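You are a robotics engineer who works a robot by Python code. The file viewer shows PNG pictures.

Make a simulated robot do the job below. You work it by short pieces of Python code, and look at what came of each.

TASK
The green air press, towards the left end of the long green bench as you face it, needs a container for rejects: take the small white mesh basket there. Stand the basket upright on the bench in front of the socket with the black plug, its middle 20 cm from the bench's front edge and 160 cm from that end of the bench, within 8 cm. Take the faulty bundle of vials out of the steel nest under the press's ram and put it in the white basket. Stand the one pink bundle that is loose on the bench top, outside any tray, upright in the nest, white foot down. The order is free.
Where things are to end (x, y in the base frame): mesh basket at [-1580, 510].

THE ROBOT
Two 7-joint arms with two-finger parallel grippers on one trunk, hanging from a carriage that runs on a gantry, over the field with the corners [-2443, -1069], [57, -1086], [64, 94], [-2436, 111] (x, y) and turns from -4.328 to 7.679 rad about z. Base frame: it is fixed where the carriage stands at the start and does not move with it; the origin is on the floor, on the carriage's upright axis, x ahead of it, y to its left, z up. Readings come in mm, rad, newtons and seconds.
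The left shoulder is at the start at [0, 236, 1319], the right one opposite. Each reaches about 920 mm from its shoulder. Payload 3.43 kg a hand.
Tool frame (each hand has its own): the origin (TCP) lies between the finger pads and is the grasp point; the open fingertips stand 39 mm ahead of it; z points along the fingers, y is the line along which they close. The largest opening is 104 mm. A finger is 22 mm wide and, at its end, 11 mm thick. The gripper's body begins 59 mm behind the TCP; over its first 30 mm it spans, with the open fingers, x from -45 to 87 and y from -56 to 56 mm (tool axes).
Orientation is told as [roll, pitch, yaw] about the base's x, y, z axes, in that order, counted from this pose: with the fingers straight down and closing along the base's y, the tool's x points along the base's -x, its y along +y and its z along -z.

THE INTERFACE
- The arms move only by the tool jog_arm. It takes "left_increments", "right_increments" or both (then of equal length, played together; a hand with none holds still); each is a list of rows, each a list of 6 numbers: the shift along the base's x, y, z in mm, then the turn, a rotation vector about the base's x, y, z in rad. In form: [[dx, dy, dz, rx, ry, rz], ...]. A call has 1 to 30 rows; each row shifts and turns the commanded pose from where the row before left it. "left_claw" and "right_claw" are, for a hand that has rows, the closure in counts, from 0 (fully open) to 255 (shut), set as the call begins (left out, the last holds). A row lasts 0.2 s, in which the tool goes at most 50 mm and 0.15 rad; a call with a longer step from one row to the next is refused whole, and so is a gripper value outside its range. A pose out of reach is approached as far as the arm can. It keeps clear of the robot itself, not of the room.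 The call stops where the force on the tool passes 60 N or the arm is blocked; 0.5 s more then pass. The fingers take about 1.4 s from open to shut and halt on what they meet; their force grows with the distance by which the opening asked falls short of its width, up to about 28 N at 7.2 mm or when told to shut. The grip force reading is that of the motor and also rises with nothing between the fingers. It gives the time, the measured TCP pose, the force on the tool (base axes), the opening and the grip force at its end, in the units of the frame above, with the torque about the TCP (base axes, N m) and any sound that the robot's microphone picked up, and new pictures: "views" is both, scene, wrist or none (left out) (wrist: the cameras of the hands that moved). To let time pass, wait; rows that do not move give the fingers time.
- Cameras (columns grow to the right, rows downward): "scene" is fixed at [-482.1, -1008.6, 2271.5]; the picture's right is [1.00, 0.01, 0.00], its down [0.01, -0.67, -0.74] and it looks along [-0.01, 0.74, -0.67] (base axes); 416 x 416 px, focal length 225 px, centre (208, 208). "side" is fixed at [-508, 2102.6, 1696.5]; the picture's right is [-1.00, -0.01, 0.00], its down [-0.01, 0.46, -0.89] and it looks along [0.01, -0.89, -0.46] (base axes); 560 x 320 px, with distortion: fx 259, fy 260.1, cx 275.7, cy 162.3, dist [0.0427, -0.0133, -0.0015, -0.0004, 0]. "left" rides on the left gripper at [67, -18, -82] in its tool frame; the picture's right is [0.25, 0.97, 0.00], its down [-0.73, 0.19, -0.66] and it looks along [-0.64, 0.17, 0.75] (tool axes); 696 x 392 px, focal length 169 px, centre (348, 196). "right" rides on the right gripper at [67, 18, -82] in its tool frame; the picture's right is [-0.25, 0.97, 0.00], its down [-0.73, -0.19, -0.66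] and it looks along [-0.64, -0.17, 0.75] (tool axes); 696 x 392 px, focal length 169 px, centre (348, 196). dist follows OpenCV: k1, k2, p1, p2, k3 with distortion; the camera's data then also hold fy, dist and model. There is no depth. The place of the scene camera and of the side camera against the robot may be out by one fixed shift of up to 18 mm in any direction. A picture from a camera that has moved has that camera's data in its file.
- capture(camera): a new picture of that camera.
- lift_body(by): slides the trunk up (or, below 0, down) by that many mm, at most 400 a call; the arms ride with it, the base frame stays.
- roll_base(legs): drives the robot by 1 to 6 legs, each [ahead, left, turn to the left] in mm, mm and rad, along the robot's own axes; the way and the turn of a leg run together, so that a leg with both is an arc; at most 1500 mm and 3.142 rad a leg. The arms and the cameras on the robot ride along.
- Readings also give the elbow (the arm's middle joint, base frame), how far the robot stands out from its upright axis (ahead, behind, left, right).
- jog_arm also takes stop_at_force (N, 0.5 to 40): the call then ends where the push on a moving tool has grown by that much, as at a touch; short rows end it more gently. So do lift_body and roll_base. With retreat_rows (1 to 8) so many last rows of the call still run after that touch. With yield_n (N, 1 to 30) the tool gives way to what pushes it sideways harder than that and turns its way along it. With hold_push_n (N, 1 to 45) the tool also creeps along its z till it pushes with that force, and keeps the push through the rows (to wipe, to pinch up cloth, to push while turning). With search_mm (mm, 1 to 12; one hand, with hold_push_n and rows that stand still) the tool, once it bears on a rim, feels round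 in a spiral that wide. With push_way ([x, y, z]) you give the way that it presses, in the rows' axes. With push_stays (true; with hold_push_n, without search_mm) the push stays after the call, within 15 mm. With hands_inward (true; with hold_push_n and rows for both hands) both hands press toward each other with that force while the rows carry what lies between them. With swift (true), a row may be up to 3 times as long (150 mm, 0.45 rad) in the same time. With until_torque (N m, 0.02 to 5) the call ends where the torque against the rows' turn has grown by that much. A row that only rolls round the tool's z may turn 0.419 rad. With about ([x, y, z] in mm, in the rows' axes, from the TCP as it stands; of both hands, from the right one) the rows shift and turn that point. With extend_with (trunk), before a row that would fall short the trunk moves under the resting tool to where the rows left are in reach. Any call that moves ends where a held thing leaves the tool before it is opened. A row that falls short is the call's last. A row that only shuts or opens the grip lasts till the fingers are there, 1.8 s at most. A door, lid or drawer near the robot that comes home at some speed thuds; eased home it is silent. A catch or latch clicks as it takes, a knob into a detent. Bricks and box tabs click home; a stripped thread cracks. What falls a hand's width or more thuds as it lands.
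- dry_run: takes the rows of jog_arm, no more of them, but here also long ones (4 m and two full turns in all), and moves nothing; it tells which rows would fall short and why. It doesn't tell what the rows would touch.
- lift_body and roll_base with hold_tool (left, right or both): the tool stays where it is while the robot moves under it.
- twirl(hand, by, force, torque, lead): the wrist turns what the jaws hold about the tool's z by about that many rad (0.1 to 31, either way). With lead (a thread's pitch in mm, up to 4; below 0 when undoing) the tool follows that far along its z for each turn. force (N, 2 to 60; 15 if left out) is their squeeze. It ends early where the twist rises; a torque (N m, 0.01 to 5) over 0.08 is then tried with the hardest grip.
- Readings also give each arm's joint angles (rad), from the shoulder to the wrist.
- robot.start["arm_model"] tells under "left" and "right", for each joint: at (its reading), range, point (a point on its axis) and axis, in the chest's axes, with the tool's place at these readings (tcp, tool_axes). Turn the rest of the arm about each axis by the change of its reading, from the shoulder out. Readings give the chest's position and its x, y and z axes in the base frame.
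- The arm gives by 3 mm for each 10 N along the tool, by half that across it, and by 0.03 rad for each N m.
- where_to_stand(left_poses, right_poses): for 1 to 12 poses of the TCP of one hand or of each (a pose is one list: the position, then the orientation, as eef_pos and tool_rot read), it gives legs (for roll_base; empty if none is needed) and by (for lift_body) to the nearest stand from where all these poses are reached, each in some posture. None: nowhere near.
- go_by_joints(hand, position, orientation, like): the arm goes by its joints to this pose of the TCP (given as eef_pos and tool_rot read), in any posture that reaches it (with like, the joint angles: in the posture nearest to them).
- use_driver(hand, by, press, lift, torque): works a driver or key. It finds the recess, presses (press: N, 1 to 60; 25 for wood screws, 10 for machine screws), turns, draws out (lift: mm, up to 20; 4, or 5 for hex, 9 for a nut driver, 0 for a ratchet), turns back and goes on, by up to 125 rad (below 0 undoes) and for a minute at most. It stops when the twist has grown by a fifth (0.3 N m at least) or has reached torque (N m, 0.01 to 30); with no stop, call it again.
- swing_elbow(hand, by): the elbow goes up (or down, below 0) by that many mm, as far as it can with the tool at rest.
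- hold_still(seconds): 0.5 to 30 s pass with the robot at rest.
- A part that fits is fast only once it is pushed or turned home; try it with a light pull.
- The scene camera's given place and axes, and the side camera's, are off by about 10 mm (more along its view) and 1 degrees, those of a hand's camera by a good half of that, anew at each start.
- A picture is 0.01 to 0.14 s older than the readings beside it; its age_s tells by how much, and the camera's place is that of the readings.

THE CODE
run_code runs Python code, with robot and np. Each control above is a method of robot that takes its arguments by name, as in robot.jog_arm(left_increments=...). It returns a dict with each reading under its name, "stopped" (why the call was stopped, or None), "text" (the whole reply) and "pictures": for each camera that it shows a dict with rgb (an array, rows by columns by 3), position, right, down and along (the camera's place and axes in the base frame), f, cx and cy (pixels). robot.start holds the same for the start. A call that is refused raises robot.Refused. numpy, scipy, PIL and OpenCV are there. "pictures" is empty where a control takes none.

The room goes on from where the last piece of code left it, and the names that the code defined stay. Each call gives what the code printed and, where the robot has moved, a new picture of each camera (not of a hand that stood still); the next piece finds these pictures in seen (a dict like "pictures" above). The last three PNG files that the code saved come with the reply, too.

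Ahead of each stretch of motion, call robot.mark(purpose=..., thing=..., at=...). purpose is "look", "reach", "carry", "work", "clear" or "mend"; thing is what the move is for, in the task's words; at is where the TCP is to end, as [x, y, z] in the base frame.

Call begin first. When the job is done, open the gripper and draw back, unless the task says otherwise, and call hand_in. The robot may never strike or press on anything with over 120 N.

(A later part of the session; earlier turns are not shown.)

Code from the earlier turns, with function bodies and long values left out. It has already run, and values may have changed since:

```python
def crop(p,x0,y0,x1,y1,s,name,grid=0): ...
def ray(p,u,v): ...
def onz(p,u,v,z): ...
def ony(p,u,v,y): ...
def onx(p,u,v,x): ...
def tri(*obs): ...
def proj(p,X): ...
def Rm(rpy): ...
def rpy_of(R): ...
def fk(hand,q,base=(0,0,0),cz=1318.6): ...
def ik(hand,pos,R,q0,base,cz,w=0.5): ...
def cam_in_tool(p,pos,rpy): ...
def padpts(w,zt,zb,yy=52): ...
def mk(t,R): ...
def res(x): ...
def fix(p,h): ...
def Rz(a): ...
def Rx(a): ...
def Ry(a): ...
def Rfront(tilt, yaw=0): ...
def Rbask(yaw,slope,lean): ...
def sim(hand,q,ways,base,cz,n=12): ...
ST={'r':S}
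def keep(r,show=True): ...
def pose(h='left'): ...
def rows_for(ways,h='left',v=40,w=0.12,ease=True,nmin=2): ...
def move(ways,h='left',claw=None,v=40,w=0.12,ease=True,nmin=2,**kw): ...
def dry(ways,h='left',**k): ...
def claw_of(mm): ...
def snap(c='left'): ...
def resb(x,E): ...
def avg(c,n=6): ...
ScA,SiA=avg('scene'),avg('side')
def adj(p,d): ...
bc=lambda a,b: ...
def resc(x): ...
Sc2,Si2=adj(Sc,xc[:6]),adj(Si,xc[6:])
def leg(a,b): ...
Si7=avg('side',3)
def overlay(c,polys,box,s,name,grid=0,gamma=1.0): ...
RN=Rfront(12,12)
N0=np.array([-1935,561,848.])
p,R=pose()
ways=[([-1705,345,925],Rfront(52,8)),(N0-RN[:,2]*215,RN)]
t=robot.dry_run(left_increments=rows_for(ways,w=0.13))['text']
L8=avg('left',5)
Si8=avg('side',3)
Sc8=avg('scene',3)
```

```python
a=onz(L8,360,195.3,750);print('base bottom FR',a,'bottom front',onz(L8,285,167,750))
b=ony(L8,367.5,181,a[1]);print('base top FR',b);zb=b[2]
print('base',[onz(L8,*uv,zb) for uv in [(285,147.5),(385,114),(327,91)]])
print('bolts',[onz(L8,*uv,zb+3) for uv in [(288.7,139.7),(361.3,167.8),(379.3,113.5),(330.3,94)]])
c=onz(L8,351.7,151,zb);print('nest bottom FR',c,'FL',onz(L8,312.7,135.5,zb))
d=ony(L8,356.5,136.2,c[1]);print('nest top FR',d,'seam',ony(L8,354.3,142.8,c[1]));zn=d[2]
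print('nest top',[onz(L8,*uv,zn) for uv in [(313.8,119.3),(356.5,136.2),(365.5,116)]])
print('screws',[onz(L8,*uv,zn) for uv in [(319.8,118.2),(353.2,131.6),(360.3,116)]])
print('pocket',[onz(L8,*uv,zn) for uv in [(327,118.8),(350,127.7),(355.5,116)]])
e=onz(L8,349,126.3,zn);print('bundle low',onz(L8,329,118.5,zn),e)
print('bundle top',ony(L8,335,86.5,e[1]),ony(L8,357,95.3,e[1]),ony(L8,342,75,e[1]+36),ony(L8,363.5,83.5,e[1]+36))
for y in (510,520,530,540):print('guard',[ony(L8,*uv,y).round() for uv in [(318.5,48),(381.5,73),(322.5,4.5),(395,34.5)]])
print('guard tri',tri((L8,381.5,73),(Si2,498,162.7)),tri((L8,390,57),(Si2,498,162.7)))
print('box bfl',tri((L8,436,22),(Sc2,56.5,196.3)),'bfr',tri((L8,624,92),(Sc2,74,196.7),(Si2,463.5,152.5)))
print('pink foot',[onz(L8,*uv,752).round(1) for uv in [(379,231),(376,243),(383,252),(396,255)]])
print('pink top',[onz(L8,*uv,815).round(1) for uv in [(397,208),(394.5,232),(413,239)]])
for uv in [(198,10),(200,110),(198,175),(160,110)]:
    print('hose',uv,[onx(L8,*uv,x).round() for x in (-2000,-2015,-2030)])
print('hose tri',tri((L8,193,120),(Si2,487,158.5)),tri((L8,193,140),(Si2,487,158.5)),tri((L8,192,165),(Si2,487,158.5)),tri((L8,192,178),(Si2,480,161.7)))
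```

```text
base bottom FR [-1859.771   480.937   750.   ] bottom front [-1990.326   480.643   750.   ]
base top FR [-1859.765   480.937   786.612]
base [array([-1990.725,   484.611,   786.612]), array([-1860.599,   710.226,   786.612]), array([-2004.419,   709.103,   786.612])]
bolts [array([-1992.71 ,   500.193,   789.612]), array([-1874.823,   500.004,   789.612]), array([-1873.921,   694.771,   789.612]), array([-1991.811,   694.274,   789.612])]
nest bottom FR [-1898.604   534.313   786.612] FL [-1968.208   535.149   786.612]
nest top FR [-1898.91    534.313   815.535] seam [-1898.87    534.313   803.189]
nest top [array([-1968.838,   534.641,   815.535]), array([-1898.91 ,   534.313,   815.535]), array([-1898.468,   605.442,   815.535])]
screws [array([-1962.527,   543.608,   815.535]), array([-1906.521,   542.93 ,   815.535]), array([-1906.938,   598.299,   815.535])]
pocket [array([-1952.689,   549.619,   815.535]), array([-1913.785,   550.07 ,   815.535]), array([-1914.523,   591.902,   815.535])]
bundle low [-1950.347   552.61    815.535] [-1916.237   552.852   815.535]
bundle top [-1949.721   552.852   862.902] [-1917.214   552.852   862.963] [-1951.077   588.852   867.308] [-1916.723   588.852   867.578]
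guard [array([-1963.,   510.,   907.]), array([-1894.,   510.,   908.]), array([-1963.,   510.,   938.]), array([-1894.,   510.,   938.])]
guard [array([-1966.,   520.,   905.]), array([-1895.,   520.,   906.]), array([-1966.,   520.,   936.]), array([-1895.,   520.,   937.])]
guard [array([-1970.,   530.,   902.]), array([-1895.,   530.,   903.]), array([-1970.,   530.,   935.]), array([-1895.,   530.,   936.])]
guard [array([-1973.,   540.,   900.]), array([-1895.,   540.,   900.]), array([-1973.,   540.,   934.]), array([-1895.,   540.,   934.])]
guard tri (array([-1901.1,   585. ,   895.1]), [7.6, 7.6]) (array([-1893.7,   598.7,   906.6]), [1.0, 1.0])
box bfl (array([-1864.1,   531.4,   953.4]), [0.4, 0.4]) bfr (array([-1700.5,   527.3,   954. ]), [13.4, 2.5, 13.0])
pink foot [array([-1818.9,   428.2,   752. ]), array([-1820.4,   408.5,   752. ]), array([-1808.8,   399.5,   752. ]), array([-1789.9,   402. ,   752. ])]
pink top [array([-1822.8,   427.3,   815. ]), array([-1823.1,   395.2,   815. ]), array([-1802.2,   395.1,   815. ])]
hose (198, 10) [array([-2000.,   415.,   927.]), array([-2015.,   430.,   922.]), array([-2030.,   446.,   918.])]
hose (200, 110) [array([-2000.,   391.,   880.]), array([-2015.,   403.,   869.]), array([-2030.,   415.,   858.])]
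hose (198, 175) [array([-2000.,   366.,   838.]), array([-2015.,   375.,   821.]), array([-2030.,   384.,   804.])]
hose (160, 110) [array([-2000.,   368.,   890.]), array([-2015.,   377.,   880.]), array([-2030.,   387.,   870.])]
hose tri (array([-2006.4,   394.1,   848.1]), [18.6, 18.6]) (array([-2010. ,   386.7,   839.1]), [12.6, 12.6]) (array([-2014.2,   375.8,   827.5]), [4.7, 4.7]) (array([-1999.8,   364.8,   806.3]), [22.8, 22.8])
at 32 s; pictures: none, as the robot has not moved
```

```python
def on_tool(c,uv,p,R,axis,val):
    o,d=ray(c,*uv);o=R.T@(o-p);d=R.T@d;return (o+d*(val-o[axis])/d[axis]).round(1)
p7,R7=np.array([-1585.6,456.2,833.0]),Rm([0.14,-0.314,-0.049])
p8,R8=pose()
for uv in [(451.8,152),(431,152),(435,145),(433,151),(444,157)]: print(uv,on_tool(Si2,uv,p7,R7,0,0))
for uv in [(44.5,222.5),(36.5,216),(41.5,212),(53,212),(32.5,220),(50,220)]: print(uv,on_tool(Sc2,uv,p8,R8,0,5))
def boxl(p,R,x0,x1,y0,y1,z0,z1):
    P=np.array([[x0,y0,z0],[x1,y0,z0],[x1,y1,z0],[x0,y1,z0],[x0,y0,z0],[x0,y0,z1],[x1,y0,z1],[x1,y0,z0],[x1,y0,z1],[x1,y1,z1],[x1,y1,z0],[x1,y1,z1],[x0,y1,z1],[x0,y1,z0],[x0,y1,z1],[x0,y0,z1]],float)
    return P@R.T+p
c=dict(Sc2);c['rgb']=Sc8['rgb']
overlay(c,[(boxl(p8,R8,-45,87,-56,56,-59,-89),'red'),(boxl(p8,R8,-10,10,40,51,35,-33),'yellow'),(boxl(p8,R8,-10,10,-40,-51,35,-33),'yellow')],(15,200,80,265),14,'a.png')
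c=dict(Si2);c['rgb']=Si7['rgb']
overlay(c,[(boxl(p7,R7,-45,87,-56,56,-59,-89),'red'),(boxl(p7,R7,-10,10,-11,11,20,-48),'yellow')],(415,125,475,175),16,'b.png')
crop(SiA,110,95,180,165,14,'c.png',5)
```

```text
(451.8, 152) [   0.   111.  -117.4]
(431, 152) [  0.  -74.4 -54.1]
(435, 145) [   0.   -75.3 -109.1]
(433, 151) [  0.  -60.4 -66.7]
(444, 157) [  0.   72.1 -67.2]
(44.5, 222.5) [   5.    39.1 -143.7]
(36.5, 216) [  5.  -73.5 -14.4]
(41.5, 212) [  5.  -58.8  48.6]
(53, 212) [ 5.  44.5 21.9]
(32.5, 220) [  5.  -78.8 -76.1]
(50, 220) [   5.    69.7 -113.9]
at 32 s; pictures: a.png, b.png, c.png
```

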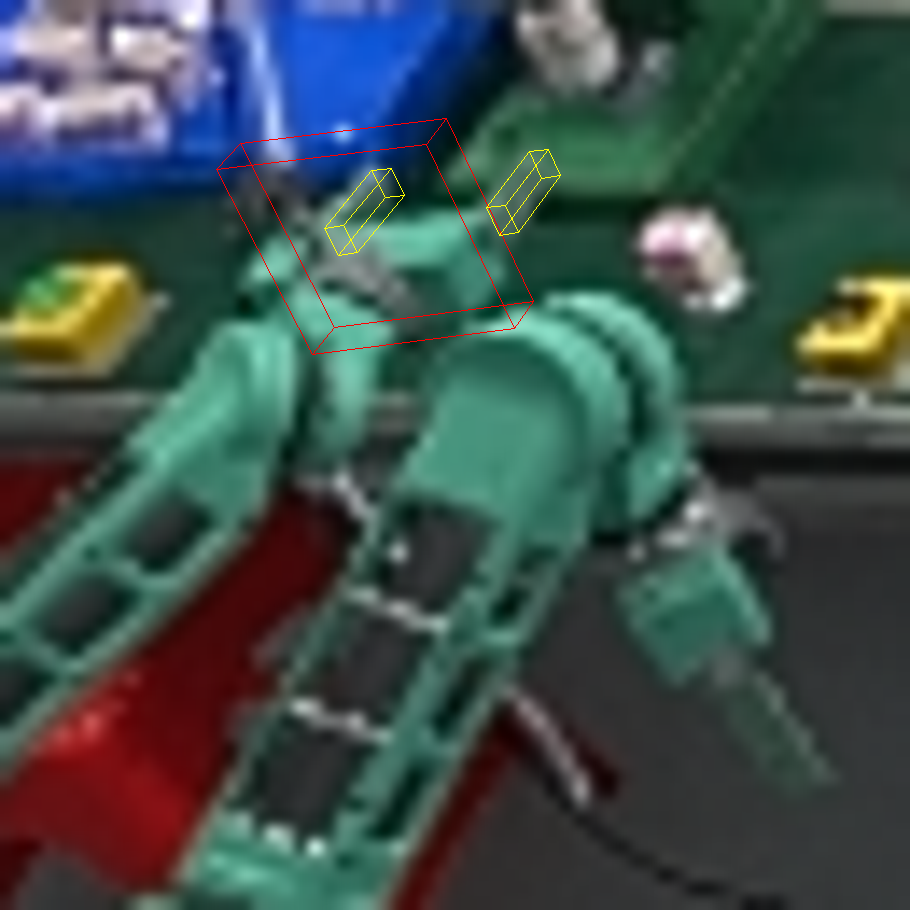

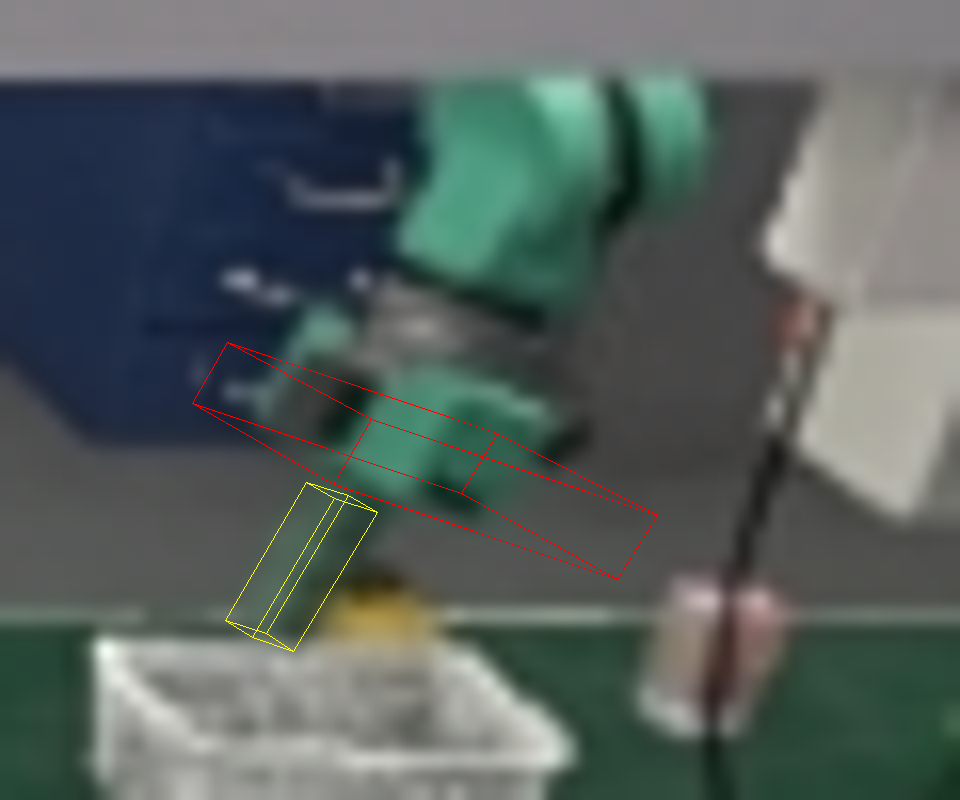

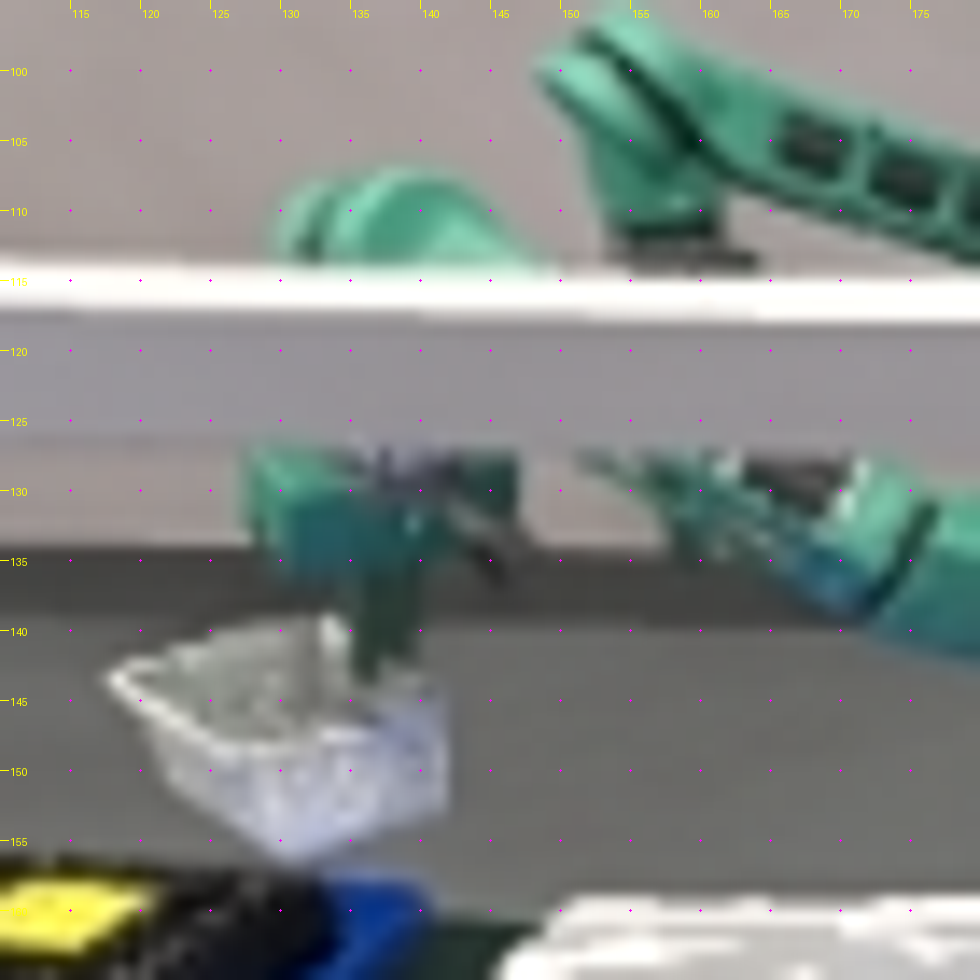

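```python
RN=Rfront(12,0);NC=np.array([-1933.5,570.,815.5])
G1=np.array([-1933.5,570,842.])-RN[:,2]*14
PK=np.array([-1805,413,790.])-RN[:,2]*14
q=np.array(ST['r']['left_joint angles'])
for sh in [(0,0),(-45,80)]:
    base=(-1805.4+sh[0],-283.3+sh[1],0.692);print(sh)
    sim('left',q,[('pren',G1-RN[:,2]*60,RN),('nest',G1,RN),('lift',G1+[0,0,20],RN),('out',G1+[0,-100,25],RN),('mid',[-1780,410,910],Rfront(35,-20)),('over',[-1600,495,880],Rfront(80,-70)),('in',[-1580,508,800],Rfront(80,-70)),('over',[-1590,500,880],Rfront(80,-70)),('mid',[-1730,350,880],Rfront(40,-25)),('prep',PK-RN[:,2]*60,RN),('pink',PK,RN),('up',PK+[0,0,80],RN),('out',G1+[0,-100,25],RN),('lift',G1+[0,0,20],RN),('nest',G1,RN)],base,1172)
```

```text
(0, 0)
pren     [ 0.82 -0.59  1.02  1.23  2.86  0.35  0.11] err 0.0 elbow [-1955.   -90.   907.] wrist [-1933.   288.   902.]
nest     [ 0.83 -0.37  1.05  0.92  2.86  0.27  0.15] err 0.0 elbow [-1952.   -30.   919.] wrist [-1933.   346.   890.]
lift     [ 0.83 -0.45  1.23  0.8   2.86  0.27  0.15] err 0.0 elbow [-1952.   -30.   939.] wrist [-1933.   346.   910.]
out      [ 0.81 -0.92  1.33  1.19  2.81  0.29  0.19] err 0.0 elbow [-1958.  -130.   941.] wrist [-1934.   246.   915.]
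mid      [ 0.56 -0.39  0.68  1.81  2.79  1.34 -0.4 ] err 4.0 elbow [-1950.   -83.   878.] wrist [-1840.   245.  1033.]
over     [ 0.38  0.87  0.4   0.49  2.6   2.   -1.36] err 0.0 elbow [-1817.   152.  1057.] wrist [-1635.   482.  1091.]
in       [ 0.36  1.31 -0.17  0.32  2.8   1.57 -1.19] err 0.0 elbow [-1798.   175.  1095.] wrist [-1615.   495.  1011.]
over     [ 0.37  1.    0.16  0.61  2.59  2.01 -1.36] err 0.0 elbow [-1809.   159.  1054.] wrist [-1625.   487.  1091.]
mid      [ 0.4  -0.29  0.33  2.06  2.68  1.47 -0.39] err 0.0 elbow [-1957.  -103.   857.] wrist [-1799.   201.  1018.]
prep     [ 0.3  -0.44  0.02  2.06  1.84  0.74  0.97] err 0.0 elbow [-2011.  -186.   863.] wrist [-1805.   131.   850.]
pink     [ 0.4  -0.28  0.02  1.9   1.94  0.64  0.91] err 0.0 elbow [-1979.  -146.   851.] wrist [-1805.   189.   838.]
up       [ 0.4  -0.32  0.13  2.03  2.13  0.78  0.59] err 0.0 elbow [-1977.  -142.   853.] wrist [-1805.   189.   918.]
out      [ 0.81 -0.27  0.15  1.95  2.86  0.56 -0.01] err 0.0 elbow [-1958.  -126.   851.] wrist [-1933.   246.   915.]
lift     [ 0.82  0.23 -0.23  1.82  2.86  0.54  0.  ] err 1.9 elbow [-1952.   -27.   853.] wrist [-1931.   346.   910.]
nest     [ 0.82  0.34 -0.45  1.88  2.86  0.47  0.04] err 1.9 elbow [-1952.   -30.   855.] wrist [-1931.   346.   889.]
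(-45, 80)
pren     [ 0.66 -0.77  0.85  1.6   2.44  0.45  0.49] err 0.0 elbow [-2014.   -82.   898.] wrist [-1933.   288.   902.]
nest     [ 0.7  -0.56  0.84  1.38  2.51  0.41  0.44] err 0.0 elbow [-2002.   -26.   890.] wrist [-1933.   346.   890.]
lift     [ 0.7  -0.58  0.89  1.4   2.55  0.45  0.37] err 0.0 elbow [-2002.   -25.   894.] wrist [-1933.   346.   910.]
out      [ 0.63 -0.91  0.83  1.76  2.38  0.47  0.54] err 0.0 elbow [-2026.  -120.   908.] wrist [-1934.   246.   915.]
mid      [ 0.34 -0.94  1.2   1.69  2.63  1.18 -0.11] err 0.0 elbow [-2028.   -67.   930.] wrist [-1840.   245.  1033.]
over     [ 0.25  0.53  0.94  0.3   2.58  1.99 -1.24] err 0.0 elbow [-1856.   178.  1054.] wrist [-1635.   482.  1091.]
in       [ 0.24  0.68  0.64  0.26  2.71  1.73 -1.12] err 0.0 elbow [-1841.   193.  1043.] wrist [-1615.   495.  1011.]
over     [ 0.24  0.6   0.88  0.27  2.6   1.96 -1.22] err 0.0 elbow [-1849.   184.  1061.] wrist [-1625.   487.  1091.]
mid      [ 0.14 -0.92  1.08  1.77  2.53  1.29 -0.04] err 0.0 elbow [-2045.   -70.   921.] wrist [-1799.   201.  1018.]
prep     [-0.03 -0.87  0.62  1.78  1.52  1.07  1.17] err 0.0 elbow [-2101.   -99.   902.] wrist [-1805.   131.   850.]
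pink     [ 0.13 -0.73  0.63  1.64  1.61  0.89  1.16] err 0.0 elbow [-2060.   -86.   887.] wrist [-1805.   189.   838.]
up       [ 0.13 -0.82  0.76  1.78  1.75  0.96  0.9 ] err 0.0 elbow [-2062.   -88.   898.] wrist [-1805.   189.   918.]
out      [ 0.63 -0.93  0.88  1.73  2.36  0.46  0.56] err 0.0 elbow [-2026.  -120.   912.] wrist [-1933.   246.   915.]
lift     [ 0.7  -0.6   0.93  1.37  2.54  0.44  0.38] err 0.0 elbow [-2002.   -26.   898.] wrist [-1933.   346.   910.]
nest     [ 0.7  -0.58  0.89  1.35  2.5   0.4   0.45] err 0.0 elbow [-2002.   -26.   894.] wrist [-1934.   346.   890.]
at 32 s; pictures: none, as the robot has not moved
```

```python
b=ST['r']['robot x, y, heading']
robot.mark(purpose='reach',thing='faulty bundle of vials in the steel nest',at=[float(a) for a in G1])
keep(robot.roll_base(legs=[leg(b,(b[0]-44,b[1]+78,b[2]))]))
```

```text
stopped: None
  left_eef_pos [-1931.5, 435.1, 893.6]
  left_tool_rot [-0.015, 1.36, -1.375]
  left_wrist_force [0.3, 0.3, -0.1]
  left_moment [-0.03, 0.02, 0.01]
  left_opening 79.9
  left_grip_force 0.1
  left_joint angles [0.463, -0.866, 0.78, 1.848, 1.901, 0.866, 0.791]
  left_elbow [-2035.7, -117.3, 903.3]
  right_eef_pos [-1539.4, 51.5, 934.3]
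  robot x, y, heading [-1853.3, -206.6, 0.692]
  chest position [-1850.2, -206.0, 1171.4]
at 34 s; pictures: scene, right, left, side
```

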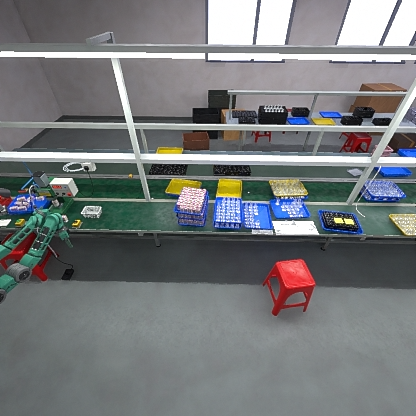

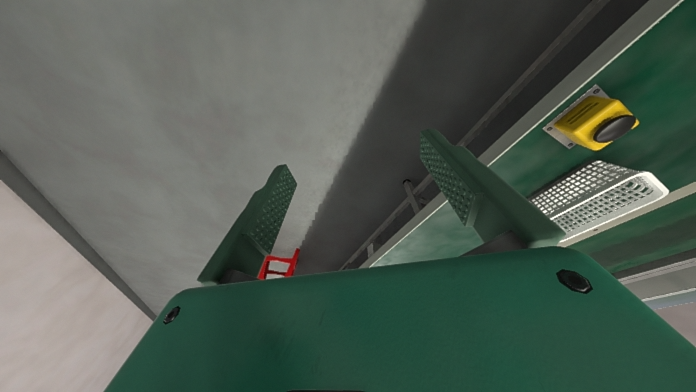

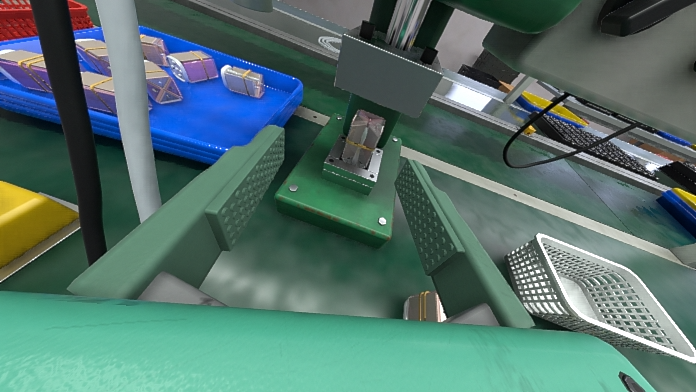

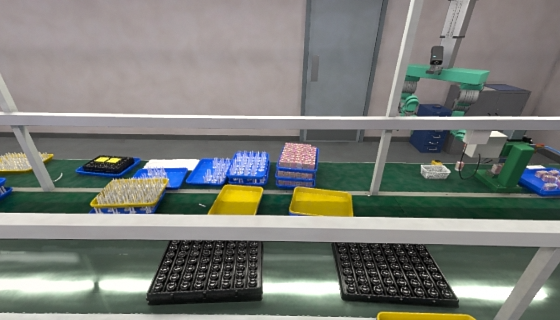

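```python
L9=avg('left',5);print(L9['position'],fix(seen['left'],'left')['position'])
overlay(L9,[],(310,100,400,205),10,'a.png',5,0.7)
overlay(L9,[],(260,0,600,260),3.6,'b.png',20,0.7)
```

```text
[-1932.165   378.846   960.826] [-1932.165   378.846   960.826]
at 34 s; pictures: a.png, b.png
```

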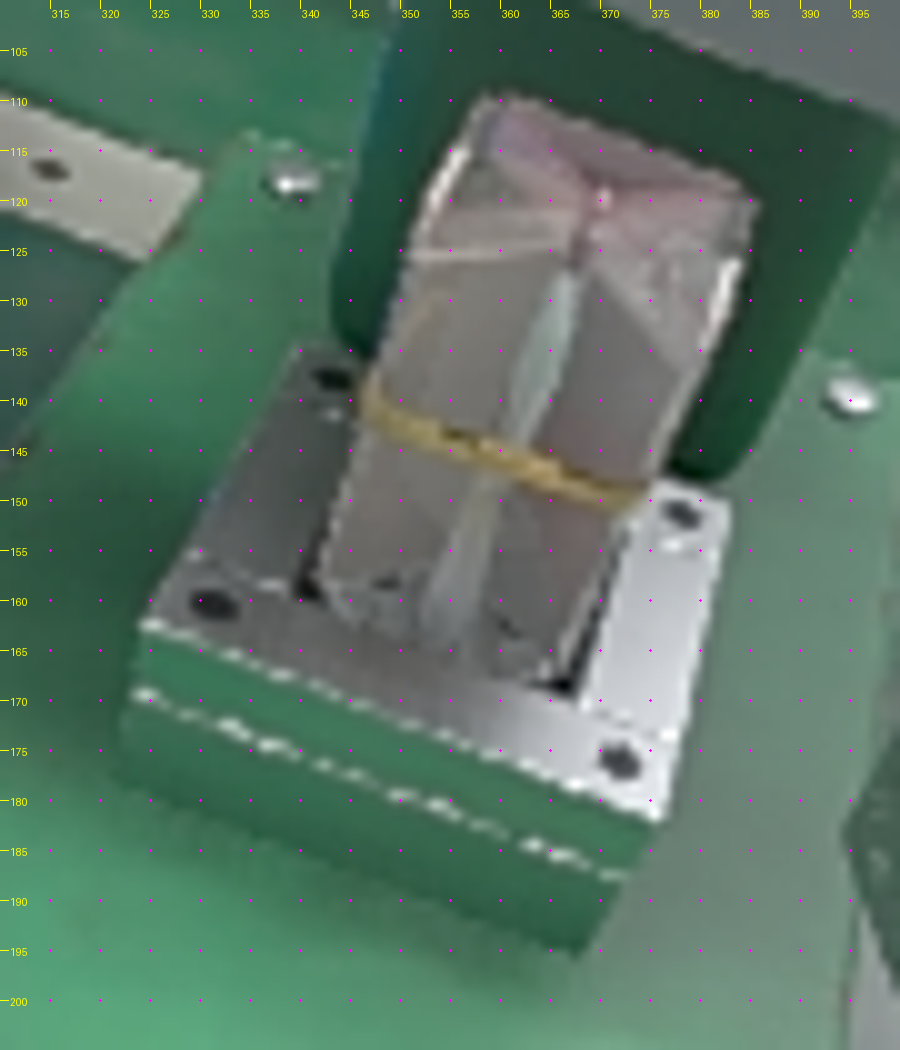

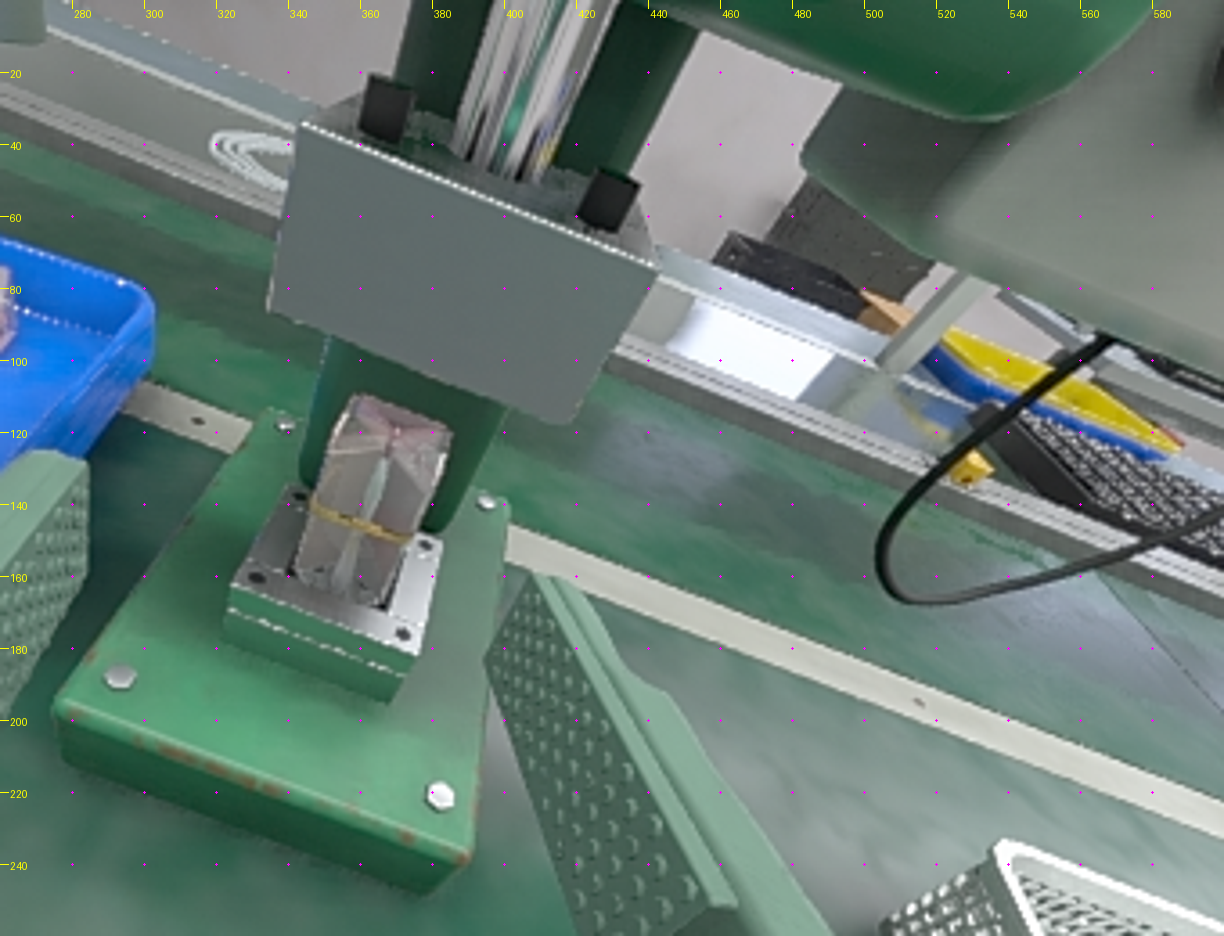

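```python
F={'sFL':((319.8,118.2),(331.3,160.4)),'sFR':((353.2,131.6),(371.8,176.1)),'sBR':((360.3,116),(378,151.2)),
 'boltFL':((288.7,139.7),(293.3,187.7)),'boltFR':((361.3,167.8),(382.2,220.7)),'boltBR':((379.3,113.5),(395,139.3)),
 'ramBL':((318.5,48),(334,85.8)),'ramBR':((381.5,73),(417.5,118.3)),'ramTL':((322.5,4.5),(342.7,33.8)),'ramTR':((395,34.5),(442.5,74)),
 'nestFR':((356.5,136.2),(376.3,182.3)),'nestFL':((313.8,119.3),(323.8,162.2)),'topc':((349,83),(369.5,120)),'topBR':((363.5,83.5),(386,119.5)),'topBL':((342,75),(358.5,109)),'baseFRb':((360,195.3),(379,248.3))}
for k,(a,b) in F.items(): print(k,tri((L8,*a),(L9,*b)))
print('screws',[onz(L9,*uv,815.5).round(1) for uv in [(331.3,160.4),(371.8,176.1),(378,151.2),(343.3,137.8)]])
print('pocket',[onz(L9,*uv,815.5).round(1) for uv in [(339,159.8),(367.7,170.3),(372.8,154)]])
for y in (500,510,520): print('head',[ony(L9,*uv,y).round() for uv in [(440,2),(500,25),(535,33),(575,6)]])
for uv in [(135,0),(147,80),(155,160),(161,200)]:
    o,d=ray(L9,*uv);best=min((tri((L9,*uv),(L8,u,v)) for u,v in [(np.interp(v,[0,110,180],[197.5,200.5,198]),v) for v in range(0,185,2)]),key=lambda t:t[1][0]);print('hose right edge',best)
```

```text
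sFL (array([-1959.2,   532.7,   822. ]), [0.1, 0.1])
sFR (array([-1906.1,   534.3,   820.5]), [0.4, 0.4])
sBR (array([-1906.4,   587. ,   820.9]), [0.2, 0.2])
boltFL (array([-1990.1,   495.3,   793.9]), [0.1, 0.1])
boltFR (array([-1875.2,   496.5,   792.4]), [0.2, 0.2])
boltBR (array([-1874.6,   685.1,   793.3]), [0.6, 0.6])
ramBL (array([-1970. ,   530.1,   902.1]), [0.2, 0.2])
ramBR (array([-1895.1,   532. ,   902.1]), [0.5, 0.5])
ramTL (array([-1969.4,   528.4,   935.1]), [0.5, 0.5])
ramTR (array([-1895.2,   536. ,   934.2]), [0.7, 0.7])
nestFR (array([-1898.8,   527.9,   819.3]), [0.3, 0.3])
nestFL (array([-1966.6,   527.6,   819.8]), [0.2, 0.2])
topc (array([-1933.2,   561.1,   870.7]), [0.2, 0.2])
topBR (array([-1915.5,   574.9,   871.9]), [0.3, 0.3])
topBL (array([-1949. ,   577.5,   870.5]), [0.6, 0.6])
baseFRb (array([-1859.7,   481. ,   749.9]), [0.0, 0.0])
screws [array([-1960.6,   539.9,   815.5]), array([-1905.5,   539.4,   815.5]), array([-1905.5,   594.8,   815.5]), array([-1960.3,   594.8,   815.5])]
pocket [array([-1952.1,   546.2,   815.5]), array([-1912.6,   546.9,   815.5]), array([-1911.9,   583.7,   815.5])]
head [array([-1922.,   500.,   962.]), array([-1893.,   500.,   963.]), array([-1877.,   500.,   964.]), array([-1872.,   500.,   974.])]
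head [array([-1921.,   510.,   962.]), array([-1889.,   510.,   963.]), array([-1873.,   510.,   965.]), array([-1867.,   510.,   975.])]
head [array([-1920.,   520.,   962.]), array([-1886.,   520.,   963.]), array([-1868.,   520.,   965.]), array([-1862.,   520.,   976.])]
hose right edge (array([-2051.8,   469.2,   922.7]), [5.9, 5.9])
hose right edge (array([-2024.1,   436.6,   914. ]), [0.1, 0.1])
hose right edge (array([-2017.2,   416.4,   889.4]), [0.0, 0.0])
hose right edge (array([-2017.7,   406.9,   869.5]), [0.1, 0.1])
at 34 s; pictures: none, as the robot has not moved
```

```python
RN=Rfront(10,0)
G1=np.array([-1933,563,842.])-RN[:,2]*16
ways=[(G1-RN[:,2]*48,RN)]
t=robot.dry_run(left_increments=rows_for(ways+[(G1,RN),(G1+[0,0,20],RN),(G1+[0,-100,25],RN)],v=20,w=.06))['text'];print(t)
if 'every row is in reach' in t: move(ways,v=20,w=.06,claw=claw_of(58))
```

```text
every row is in reach
stopped: None
  left_eef_pos [-1935.2, 499.1, 853.8]
  left_tool_rot [-0.013, 1.393, -1.585]
  left_wrist_force [0.7, -0.4, -1.0]
  left_moment [0.01, 0.01, 0.0]
  left_opening 57.7
  left_grip_force 0.1
  left_joint angles [0.672, -0.744, 0.824, 1.581, 2.386, 0.393, 0.564]
  left_elbow [-2013.3, -81.2, 896.8]
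  right_eef_pos [-1539.1, 51.0, 934.2]
  robot x, y, heading [-1853.5, -206.3, 0.692]
  chest position [-1850.0, -206.3, 1171.4]
  left joints allow a turn about the tool's z of [4.363, -2.618]
at 36 s; pictures: scene, left, side
```

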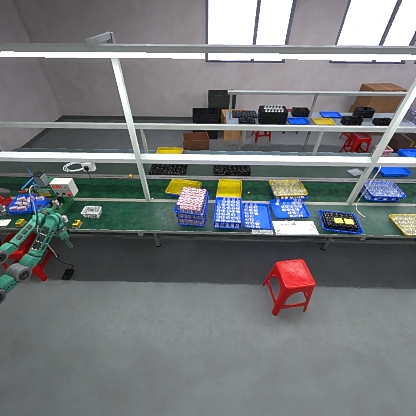

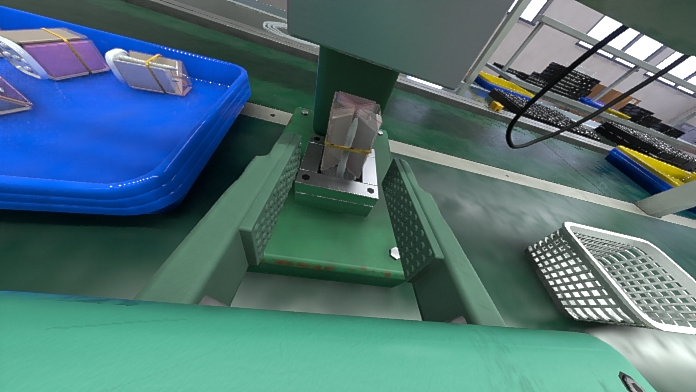

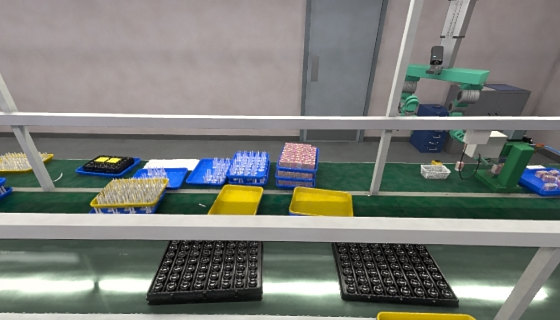

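```python
L10=avg('left',5);print(L10['position'])
overlay(L10,[],(285,85,395,220),8,'a.png',5,0.7)
```

```text
[-1945.687   442.836   918.408]
at 36 s; pictures: a.png
```

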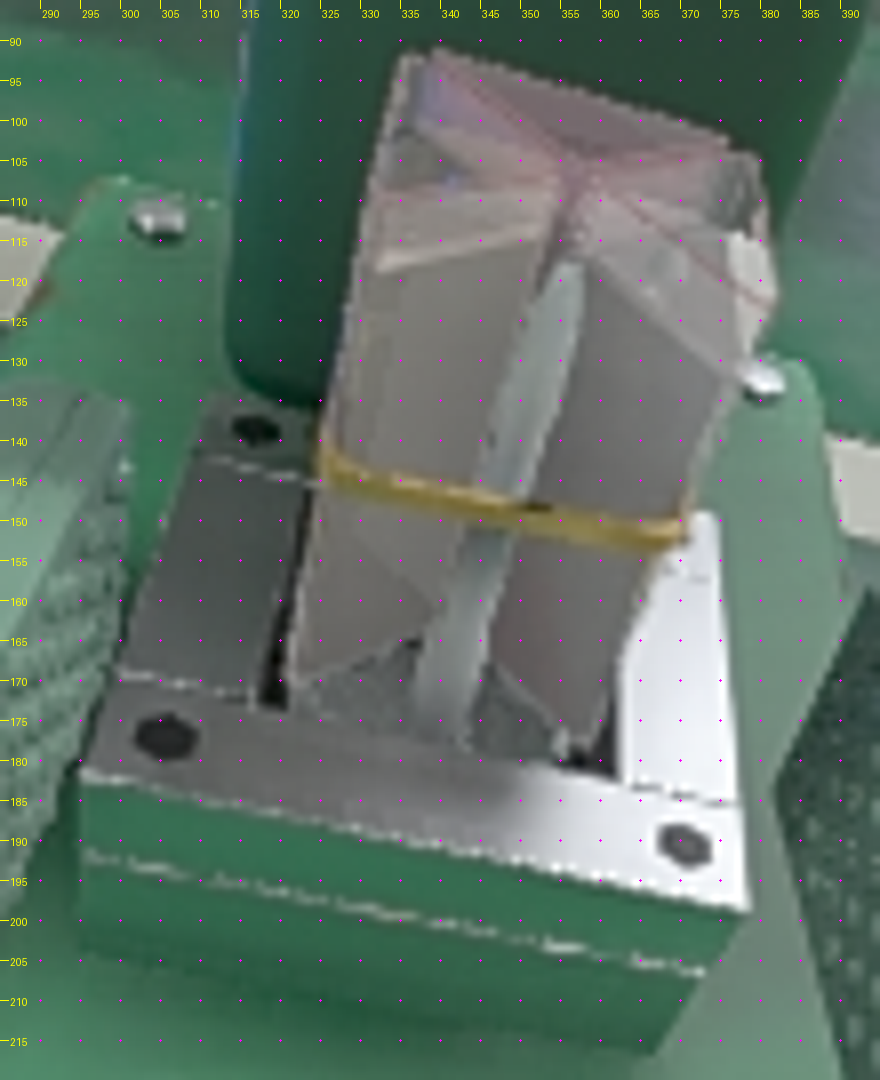

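```python
F10={'sFL':(305.7,177),'sFR':(370.5,190.6),'nestFR':(379,199),'nestFL':(294.6,181.6),'boltBR':(380.3,132.3),'topc':(356,107),'topBL':(335,91.5),'topBR':(379.5,104),'ramBL':(287.5,34),'ramBR':(459,89)}
for k,c in F10.items(): print(k,tri((L8,*F[k][0]),(L9,*F[k][1]),(L10,*c)),tri((L9,*F[k][1]),(L10,*c)))
print('sBL',tri((L9,343.3,137.8),(L10,317,138.6)))
for z in (816,818,820):
    print(z,'pocket',[onz(L10,*uv,z).round(1)[:2] for uv in [(317,173),(362.5,182.8),(323,145.3),(373.5,157.3)]],'nest',[onz(L10,*uv,z).round(1)[:2] for uv in [(294.6,181.6),(379,199),(374.3,149),(311,133.3)]])
y=onz(L10,379,199,818)[1];print('seam',ony(L10,373.3,206.7,y),'bottom',ony(L10,366.5,217,y))
print('bundle edges',[ony(L10,*uv,548).round(1) for uv in [(321,172),(358,178.5),(324.5,143),(371,153),(330.5,113),(377.5,131)]])
```

```text
sFL (array([-1959. ,   532.9,   822.1]), [0.3, 0.4, 0.6]) (array([-1959.1,   534.1,   821. ]), [0.5, 0.5])
sFR (array([-1906.1,   534.1,   820.7]), [0.3, 0.5, 0.2]) (array([-1906.4,   533.2,   821.5]), [0.3, 0.3])
nestFR (array([-1898.7,   527.9,   819.5]), [0.1, 0.4, 0.3]) (array([-1899. ,   527.2,   820.2]), [0.4, 0.4])
nestFL (array([-1966.4,   528.3,   819.5]), [0.3, 0.6, 0.9]) (array([-1967.1,   532.4,   815.3]), [0.7, 0.7])
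boltBR (array([-1874.9,   680.8,   795.3]), [0.6, 0.8, 0.4]) (array([-1877.3,   671.6,   800. ]), [0.2, 0.2])
topc (array([-1933.2,   560.9,   870.5]), [0.2, 0.5, 0.6]) (array([-1932.9,   565.3,   868.4]), [0.4, 0.4])
topBL (array([-1949.1,   577.8,   870. ]), [0.9, 0.4, 0.7]) (array([-1949.3,   579.8,   868.7]), [0.4, 0.4])
topBR (array([-1915.5,   575.3,   871.3]), [0.6, 0.1, 0.7]) (array([-1915.3,   576.6,   870.5]), [0.4, 0.4])
ramBL (array([-1970.3,   532.2,   901.2]), [0.5, 0.4, 0.8]) (array([-1970.8,   534.5,   900.3]), [0.5, 0.5])
ramBR (array([-1895.2,   528.9,   902.8]), [0.6, 0.8, 0.5]) (array([-1896.3,   526.7,   903.2]), [0.4, 0.4])
sBL (array([-1956.5,   566.2,   835. ]), [0.2, 0.2])
816 pocket [array([-1951.3,   546.2]), array([-1911.1,   546. ]), array([-1951.7,   585.9]), array([-1898.6,   586.1])] nest [array([-1966.3,   531.9]), array([-1896.8,   531.2]), array([-1896.9,   601.2]), array([-1966.3,   601.1])]
818 pocket [array([-1951.1,   544.2]), array([-1911.8,   544. ]), array([-1951.5,   583.1]), array([-1899.6,   583.3])] nest [array([-1965.9,   530.2]), array([-1897.7,   529.5]), array([-1897.8,   598.1]), array([-1965.9,   598.1])]
820 pocket [array([-1951. ,   542.2]), array([-1912.5,   542. ]), array([-1951.4,   580.3]), array([-1900.5,   580.5])] nest [array([-1965.5,   528.5]), array([-1898.7,   527.8]), array([-1898.8,   595. ]), array([-1965.5,   595. ])]
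seam [-1898.255   529.512   806.414] bottom [-1898.36    529.512   788.682]
bundle edges [array([-1948.2,   548. ,   816.4]), array([-1915.9,   548. ,   818. ]), array([-1949.3,   548. ,   845.3]), array([-1914.4,   548. ,   846.4]), array([-1948.7,   548. ,   867.6]), array([-1916.4,   548. ,   864.2])]
at 36 s; pictures: none, as the robot has not moved
```

```python
G1=np.array([-1932.3,563,843.])-RN[:,2]*15
move([(G1+[0,-25,4],RN),(G1,RN)],v=14)
```

```text
stopped: None
  left_eef_pos [-1929.9, 548.5, 844.8]
  left_tool_rot [0.009, 1.4, -1.562]
  left_wrist_force [-0.5, -1.0, 0.1]
  left_moment [-0.02, 0.0, 0.02]
  left_opening 57.7
  left_grip_force 0.1
  left_joint angles [0.689, -0.565, 0.812, 1.408, 2.412, 0.367, 0.553]
  left_elbow [-1998.5, -35.2, 887.4]
  right_eef_pos [-1539.2, 51.1, 934.2]
  robot x, y, heading [-1853.5, -206.3, 0.692]
  chest position [-1850.0, -206.2, 1171.4]
  left joints allow a turn about the tool's z of [4.538, -2.618]
at 37 s; pictures: scene, left, side
```

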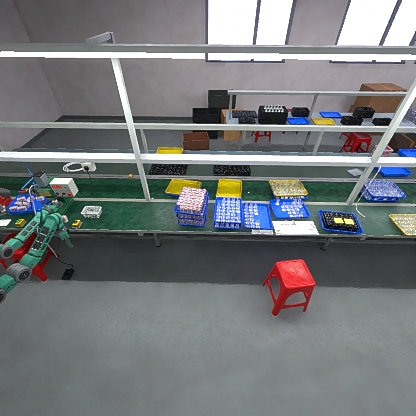

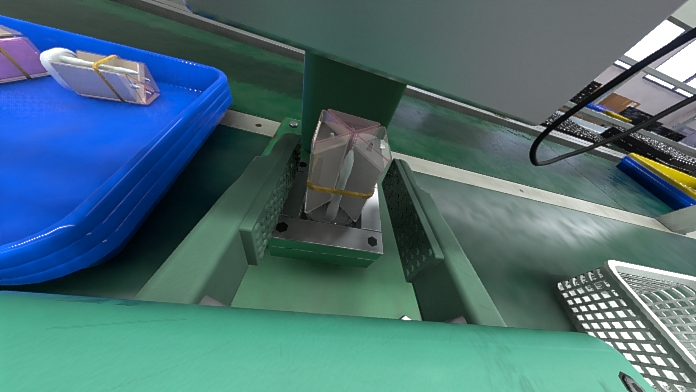

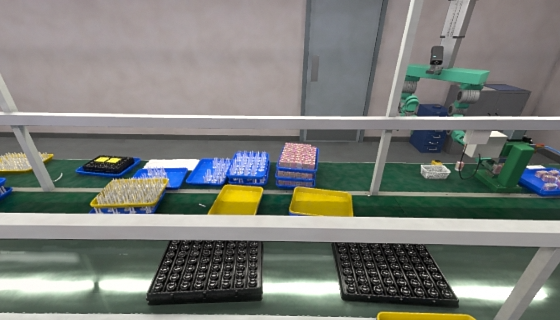

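```python
L11=avg('left',3)
overlay(L11,[],(260,100,410,275),6,'a.png',10,0.7)
print('screws',[onz(L11,*uv,819).round(1) for uv in [(282,227),(372.5,241)]])
keep(robot.jog_arm(left_increments=[[-2,0,0,0,0,0]]+[[0]*6]*4,left_claw=claw_of(29)))
```

```text
screws [array([-1958.7,   536.5,   819. ]), array([-1904.6,   536.5,   819. ])]
stopped: None
  left_eef_pos [-1932.0, 547.8, 846.6]
  left_tool_rot [0.009, 1.4, -1.56]
  left_wrist_force [-0.6, -0.3, -0.1]
  left_moment [-0.04, 0.0, 0.0]
  left_opening 35.0
  left_grip_force 21.6
  left_joint angles [0.695, -0.569, 0.815, 1.407, 2.424, 0.361, 0.545]
  left_elbow [-1998.5, -35.2, 887.4]
  right_eef_pos [-1539.1, 51.1, 934.3]
  robot x, y, heading [-1853.5, -206.3, 0.692]
  chest position [-1850.0, -206.2, 1171.4]
  left_mean force [-0.08, 0.11, -0.02]
  right_mean force [-0.04, -0.17, 0.13]
  left joints allow a turn about the tool's z of [4.538, -2.618]
at 39 s; pictures: scene, left, side, a.png
```

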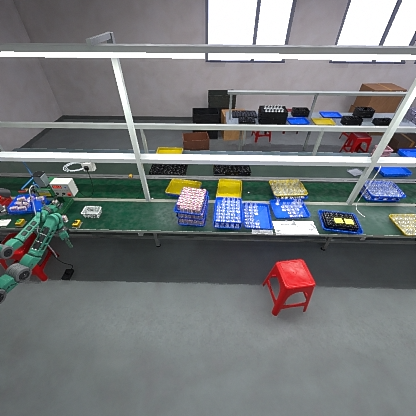

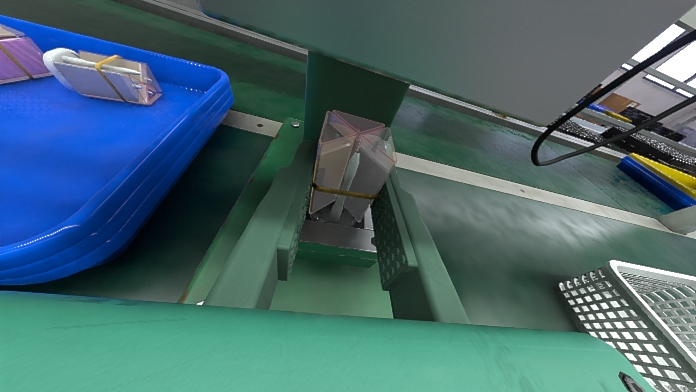

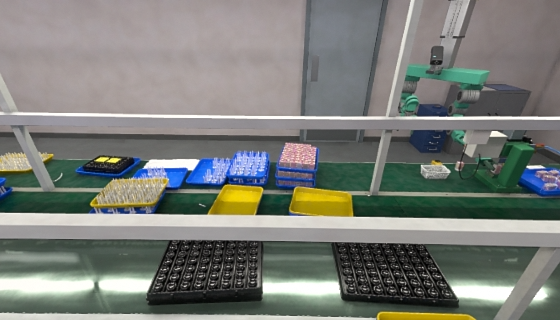

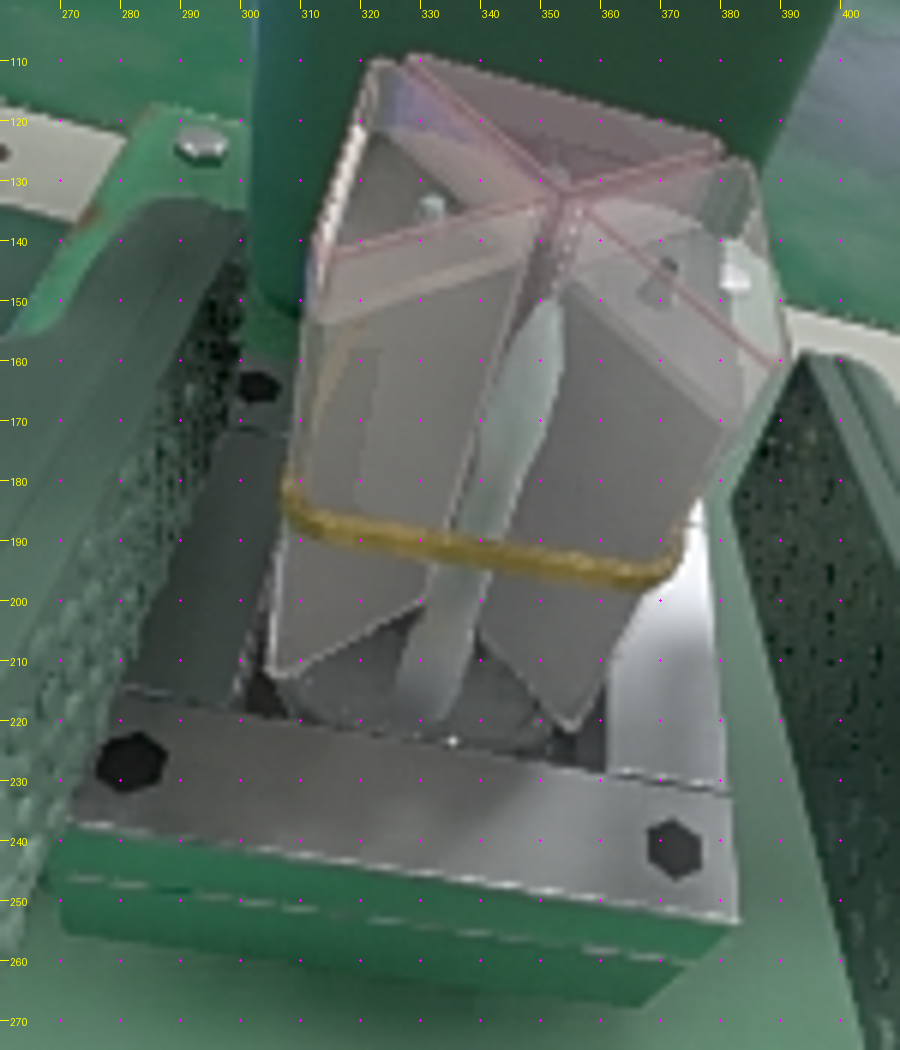

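```python
L12=fix(seen['left'],'left');pG1,RG1=pose()
robot.mark(purpose='carry',thing='faulty bundle of vials',at=[-1580,508,795])
keep(robot.jog_arm(left_increments=[[0,0,3,0,0,0]]+[[0,0,5,0,0,0]]*3+[[0,0,4,0,0,0]],stop_at_force=8))
```

```text
stopped: None
  left_eef_pos [-1931.8, 549.5, 865.9]
  left_tool_rot [0.008, 1.4, -1.562]
  left_wrist_force [0.4, -0.3, -0.2]
  left_moment [-0.01, 0.03, 0.0]
  left_opening 35.0
  left_grip_force 21.5
  left_joint angles [0.695, -0.595, 0.874, 1.419, 2.484, 0.405, 0.459]
  left_elbow [-2004.5, -34.4, 892.8]
  right_eef_pos [-1539.1, 51.1, 934.3]
  robot x, y, heading [-1853.5, -206.3, 0.692]
  chest position [-1850.0, -206.2, 1171.4]
  left joints allow a turn about the tool's z of [4.189, -2.618]
at 40 s; pictures: scene, left, side
```

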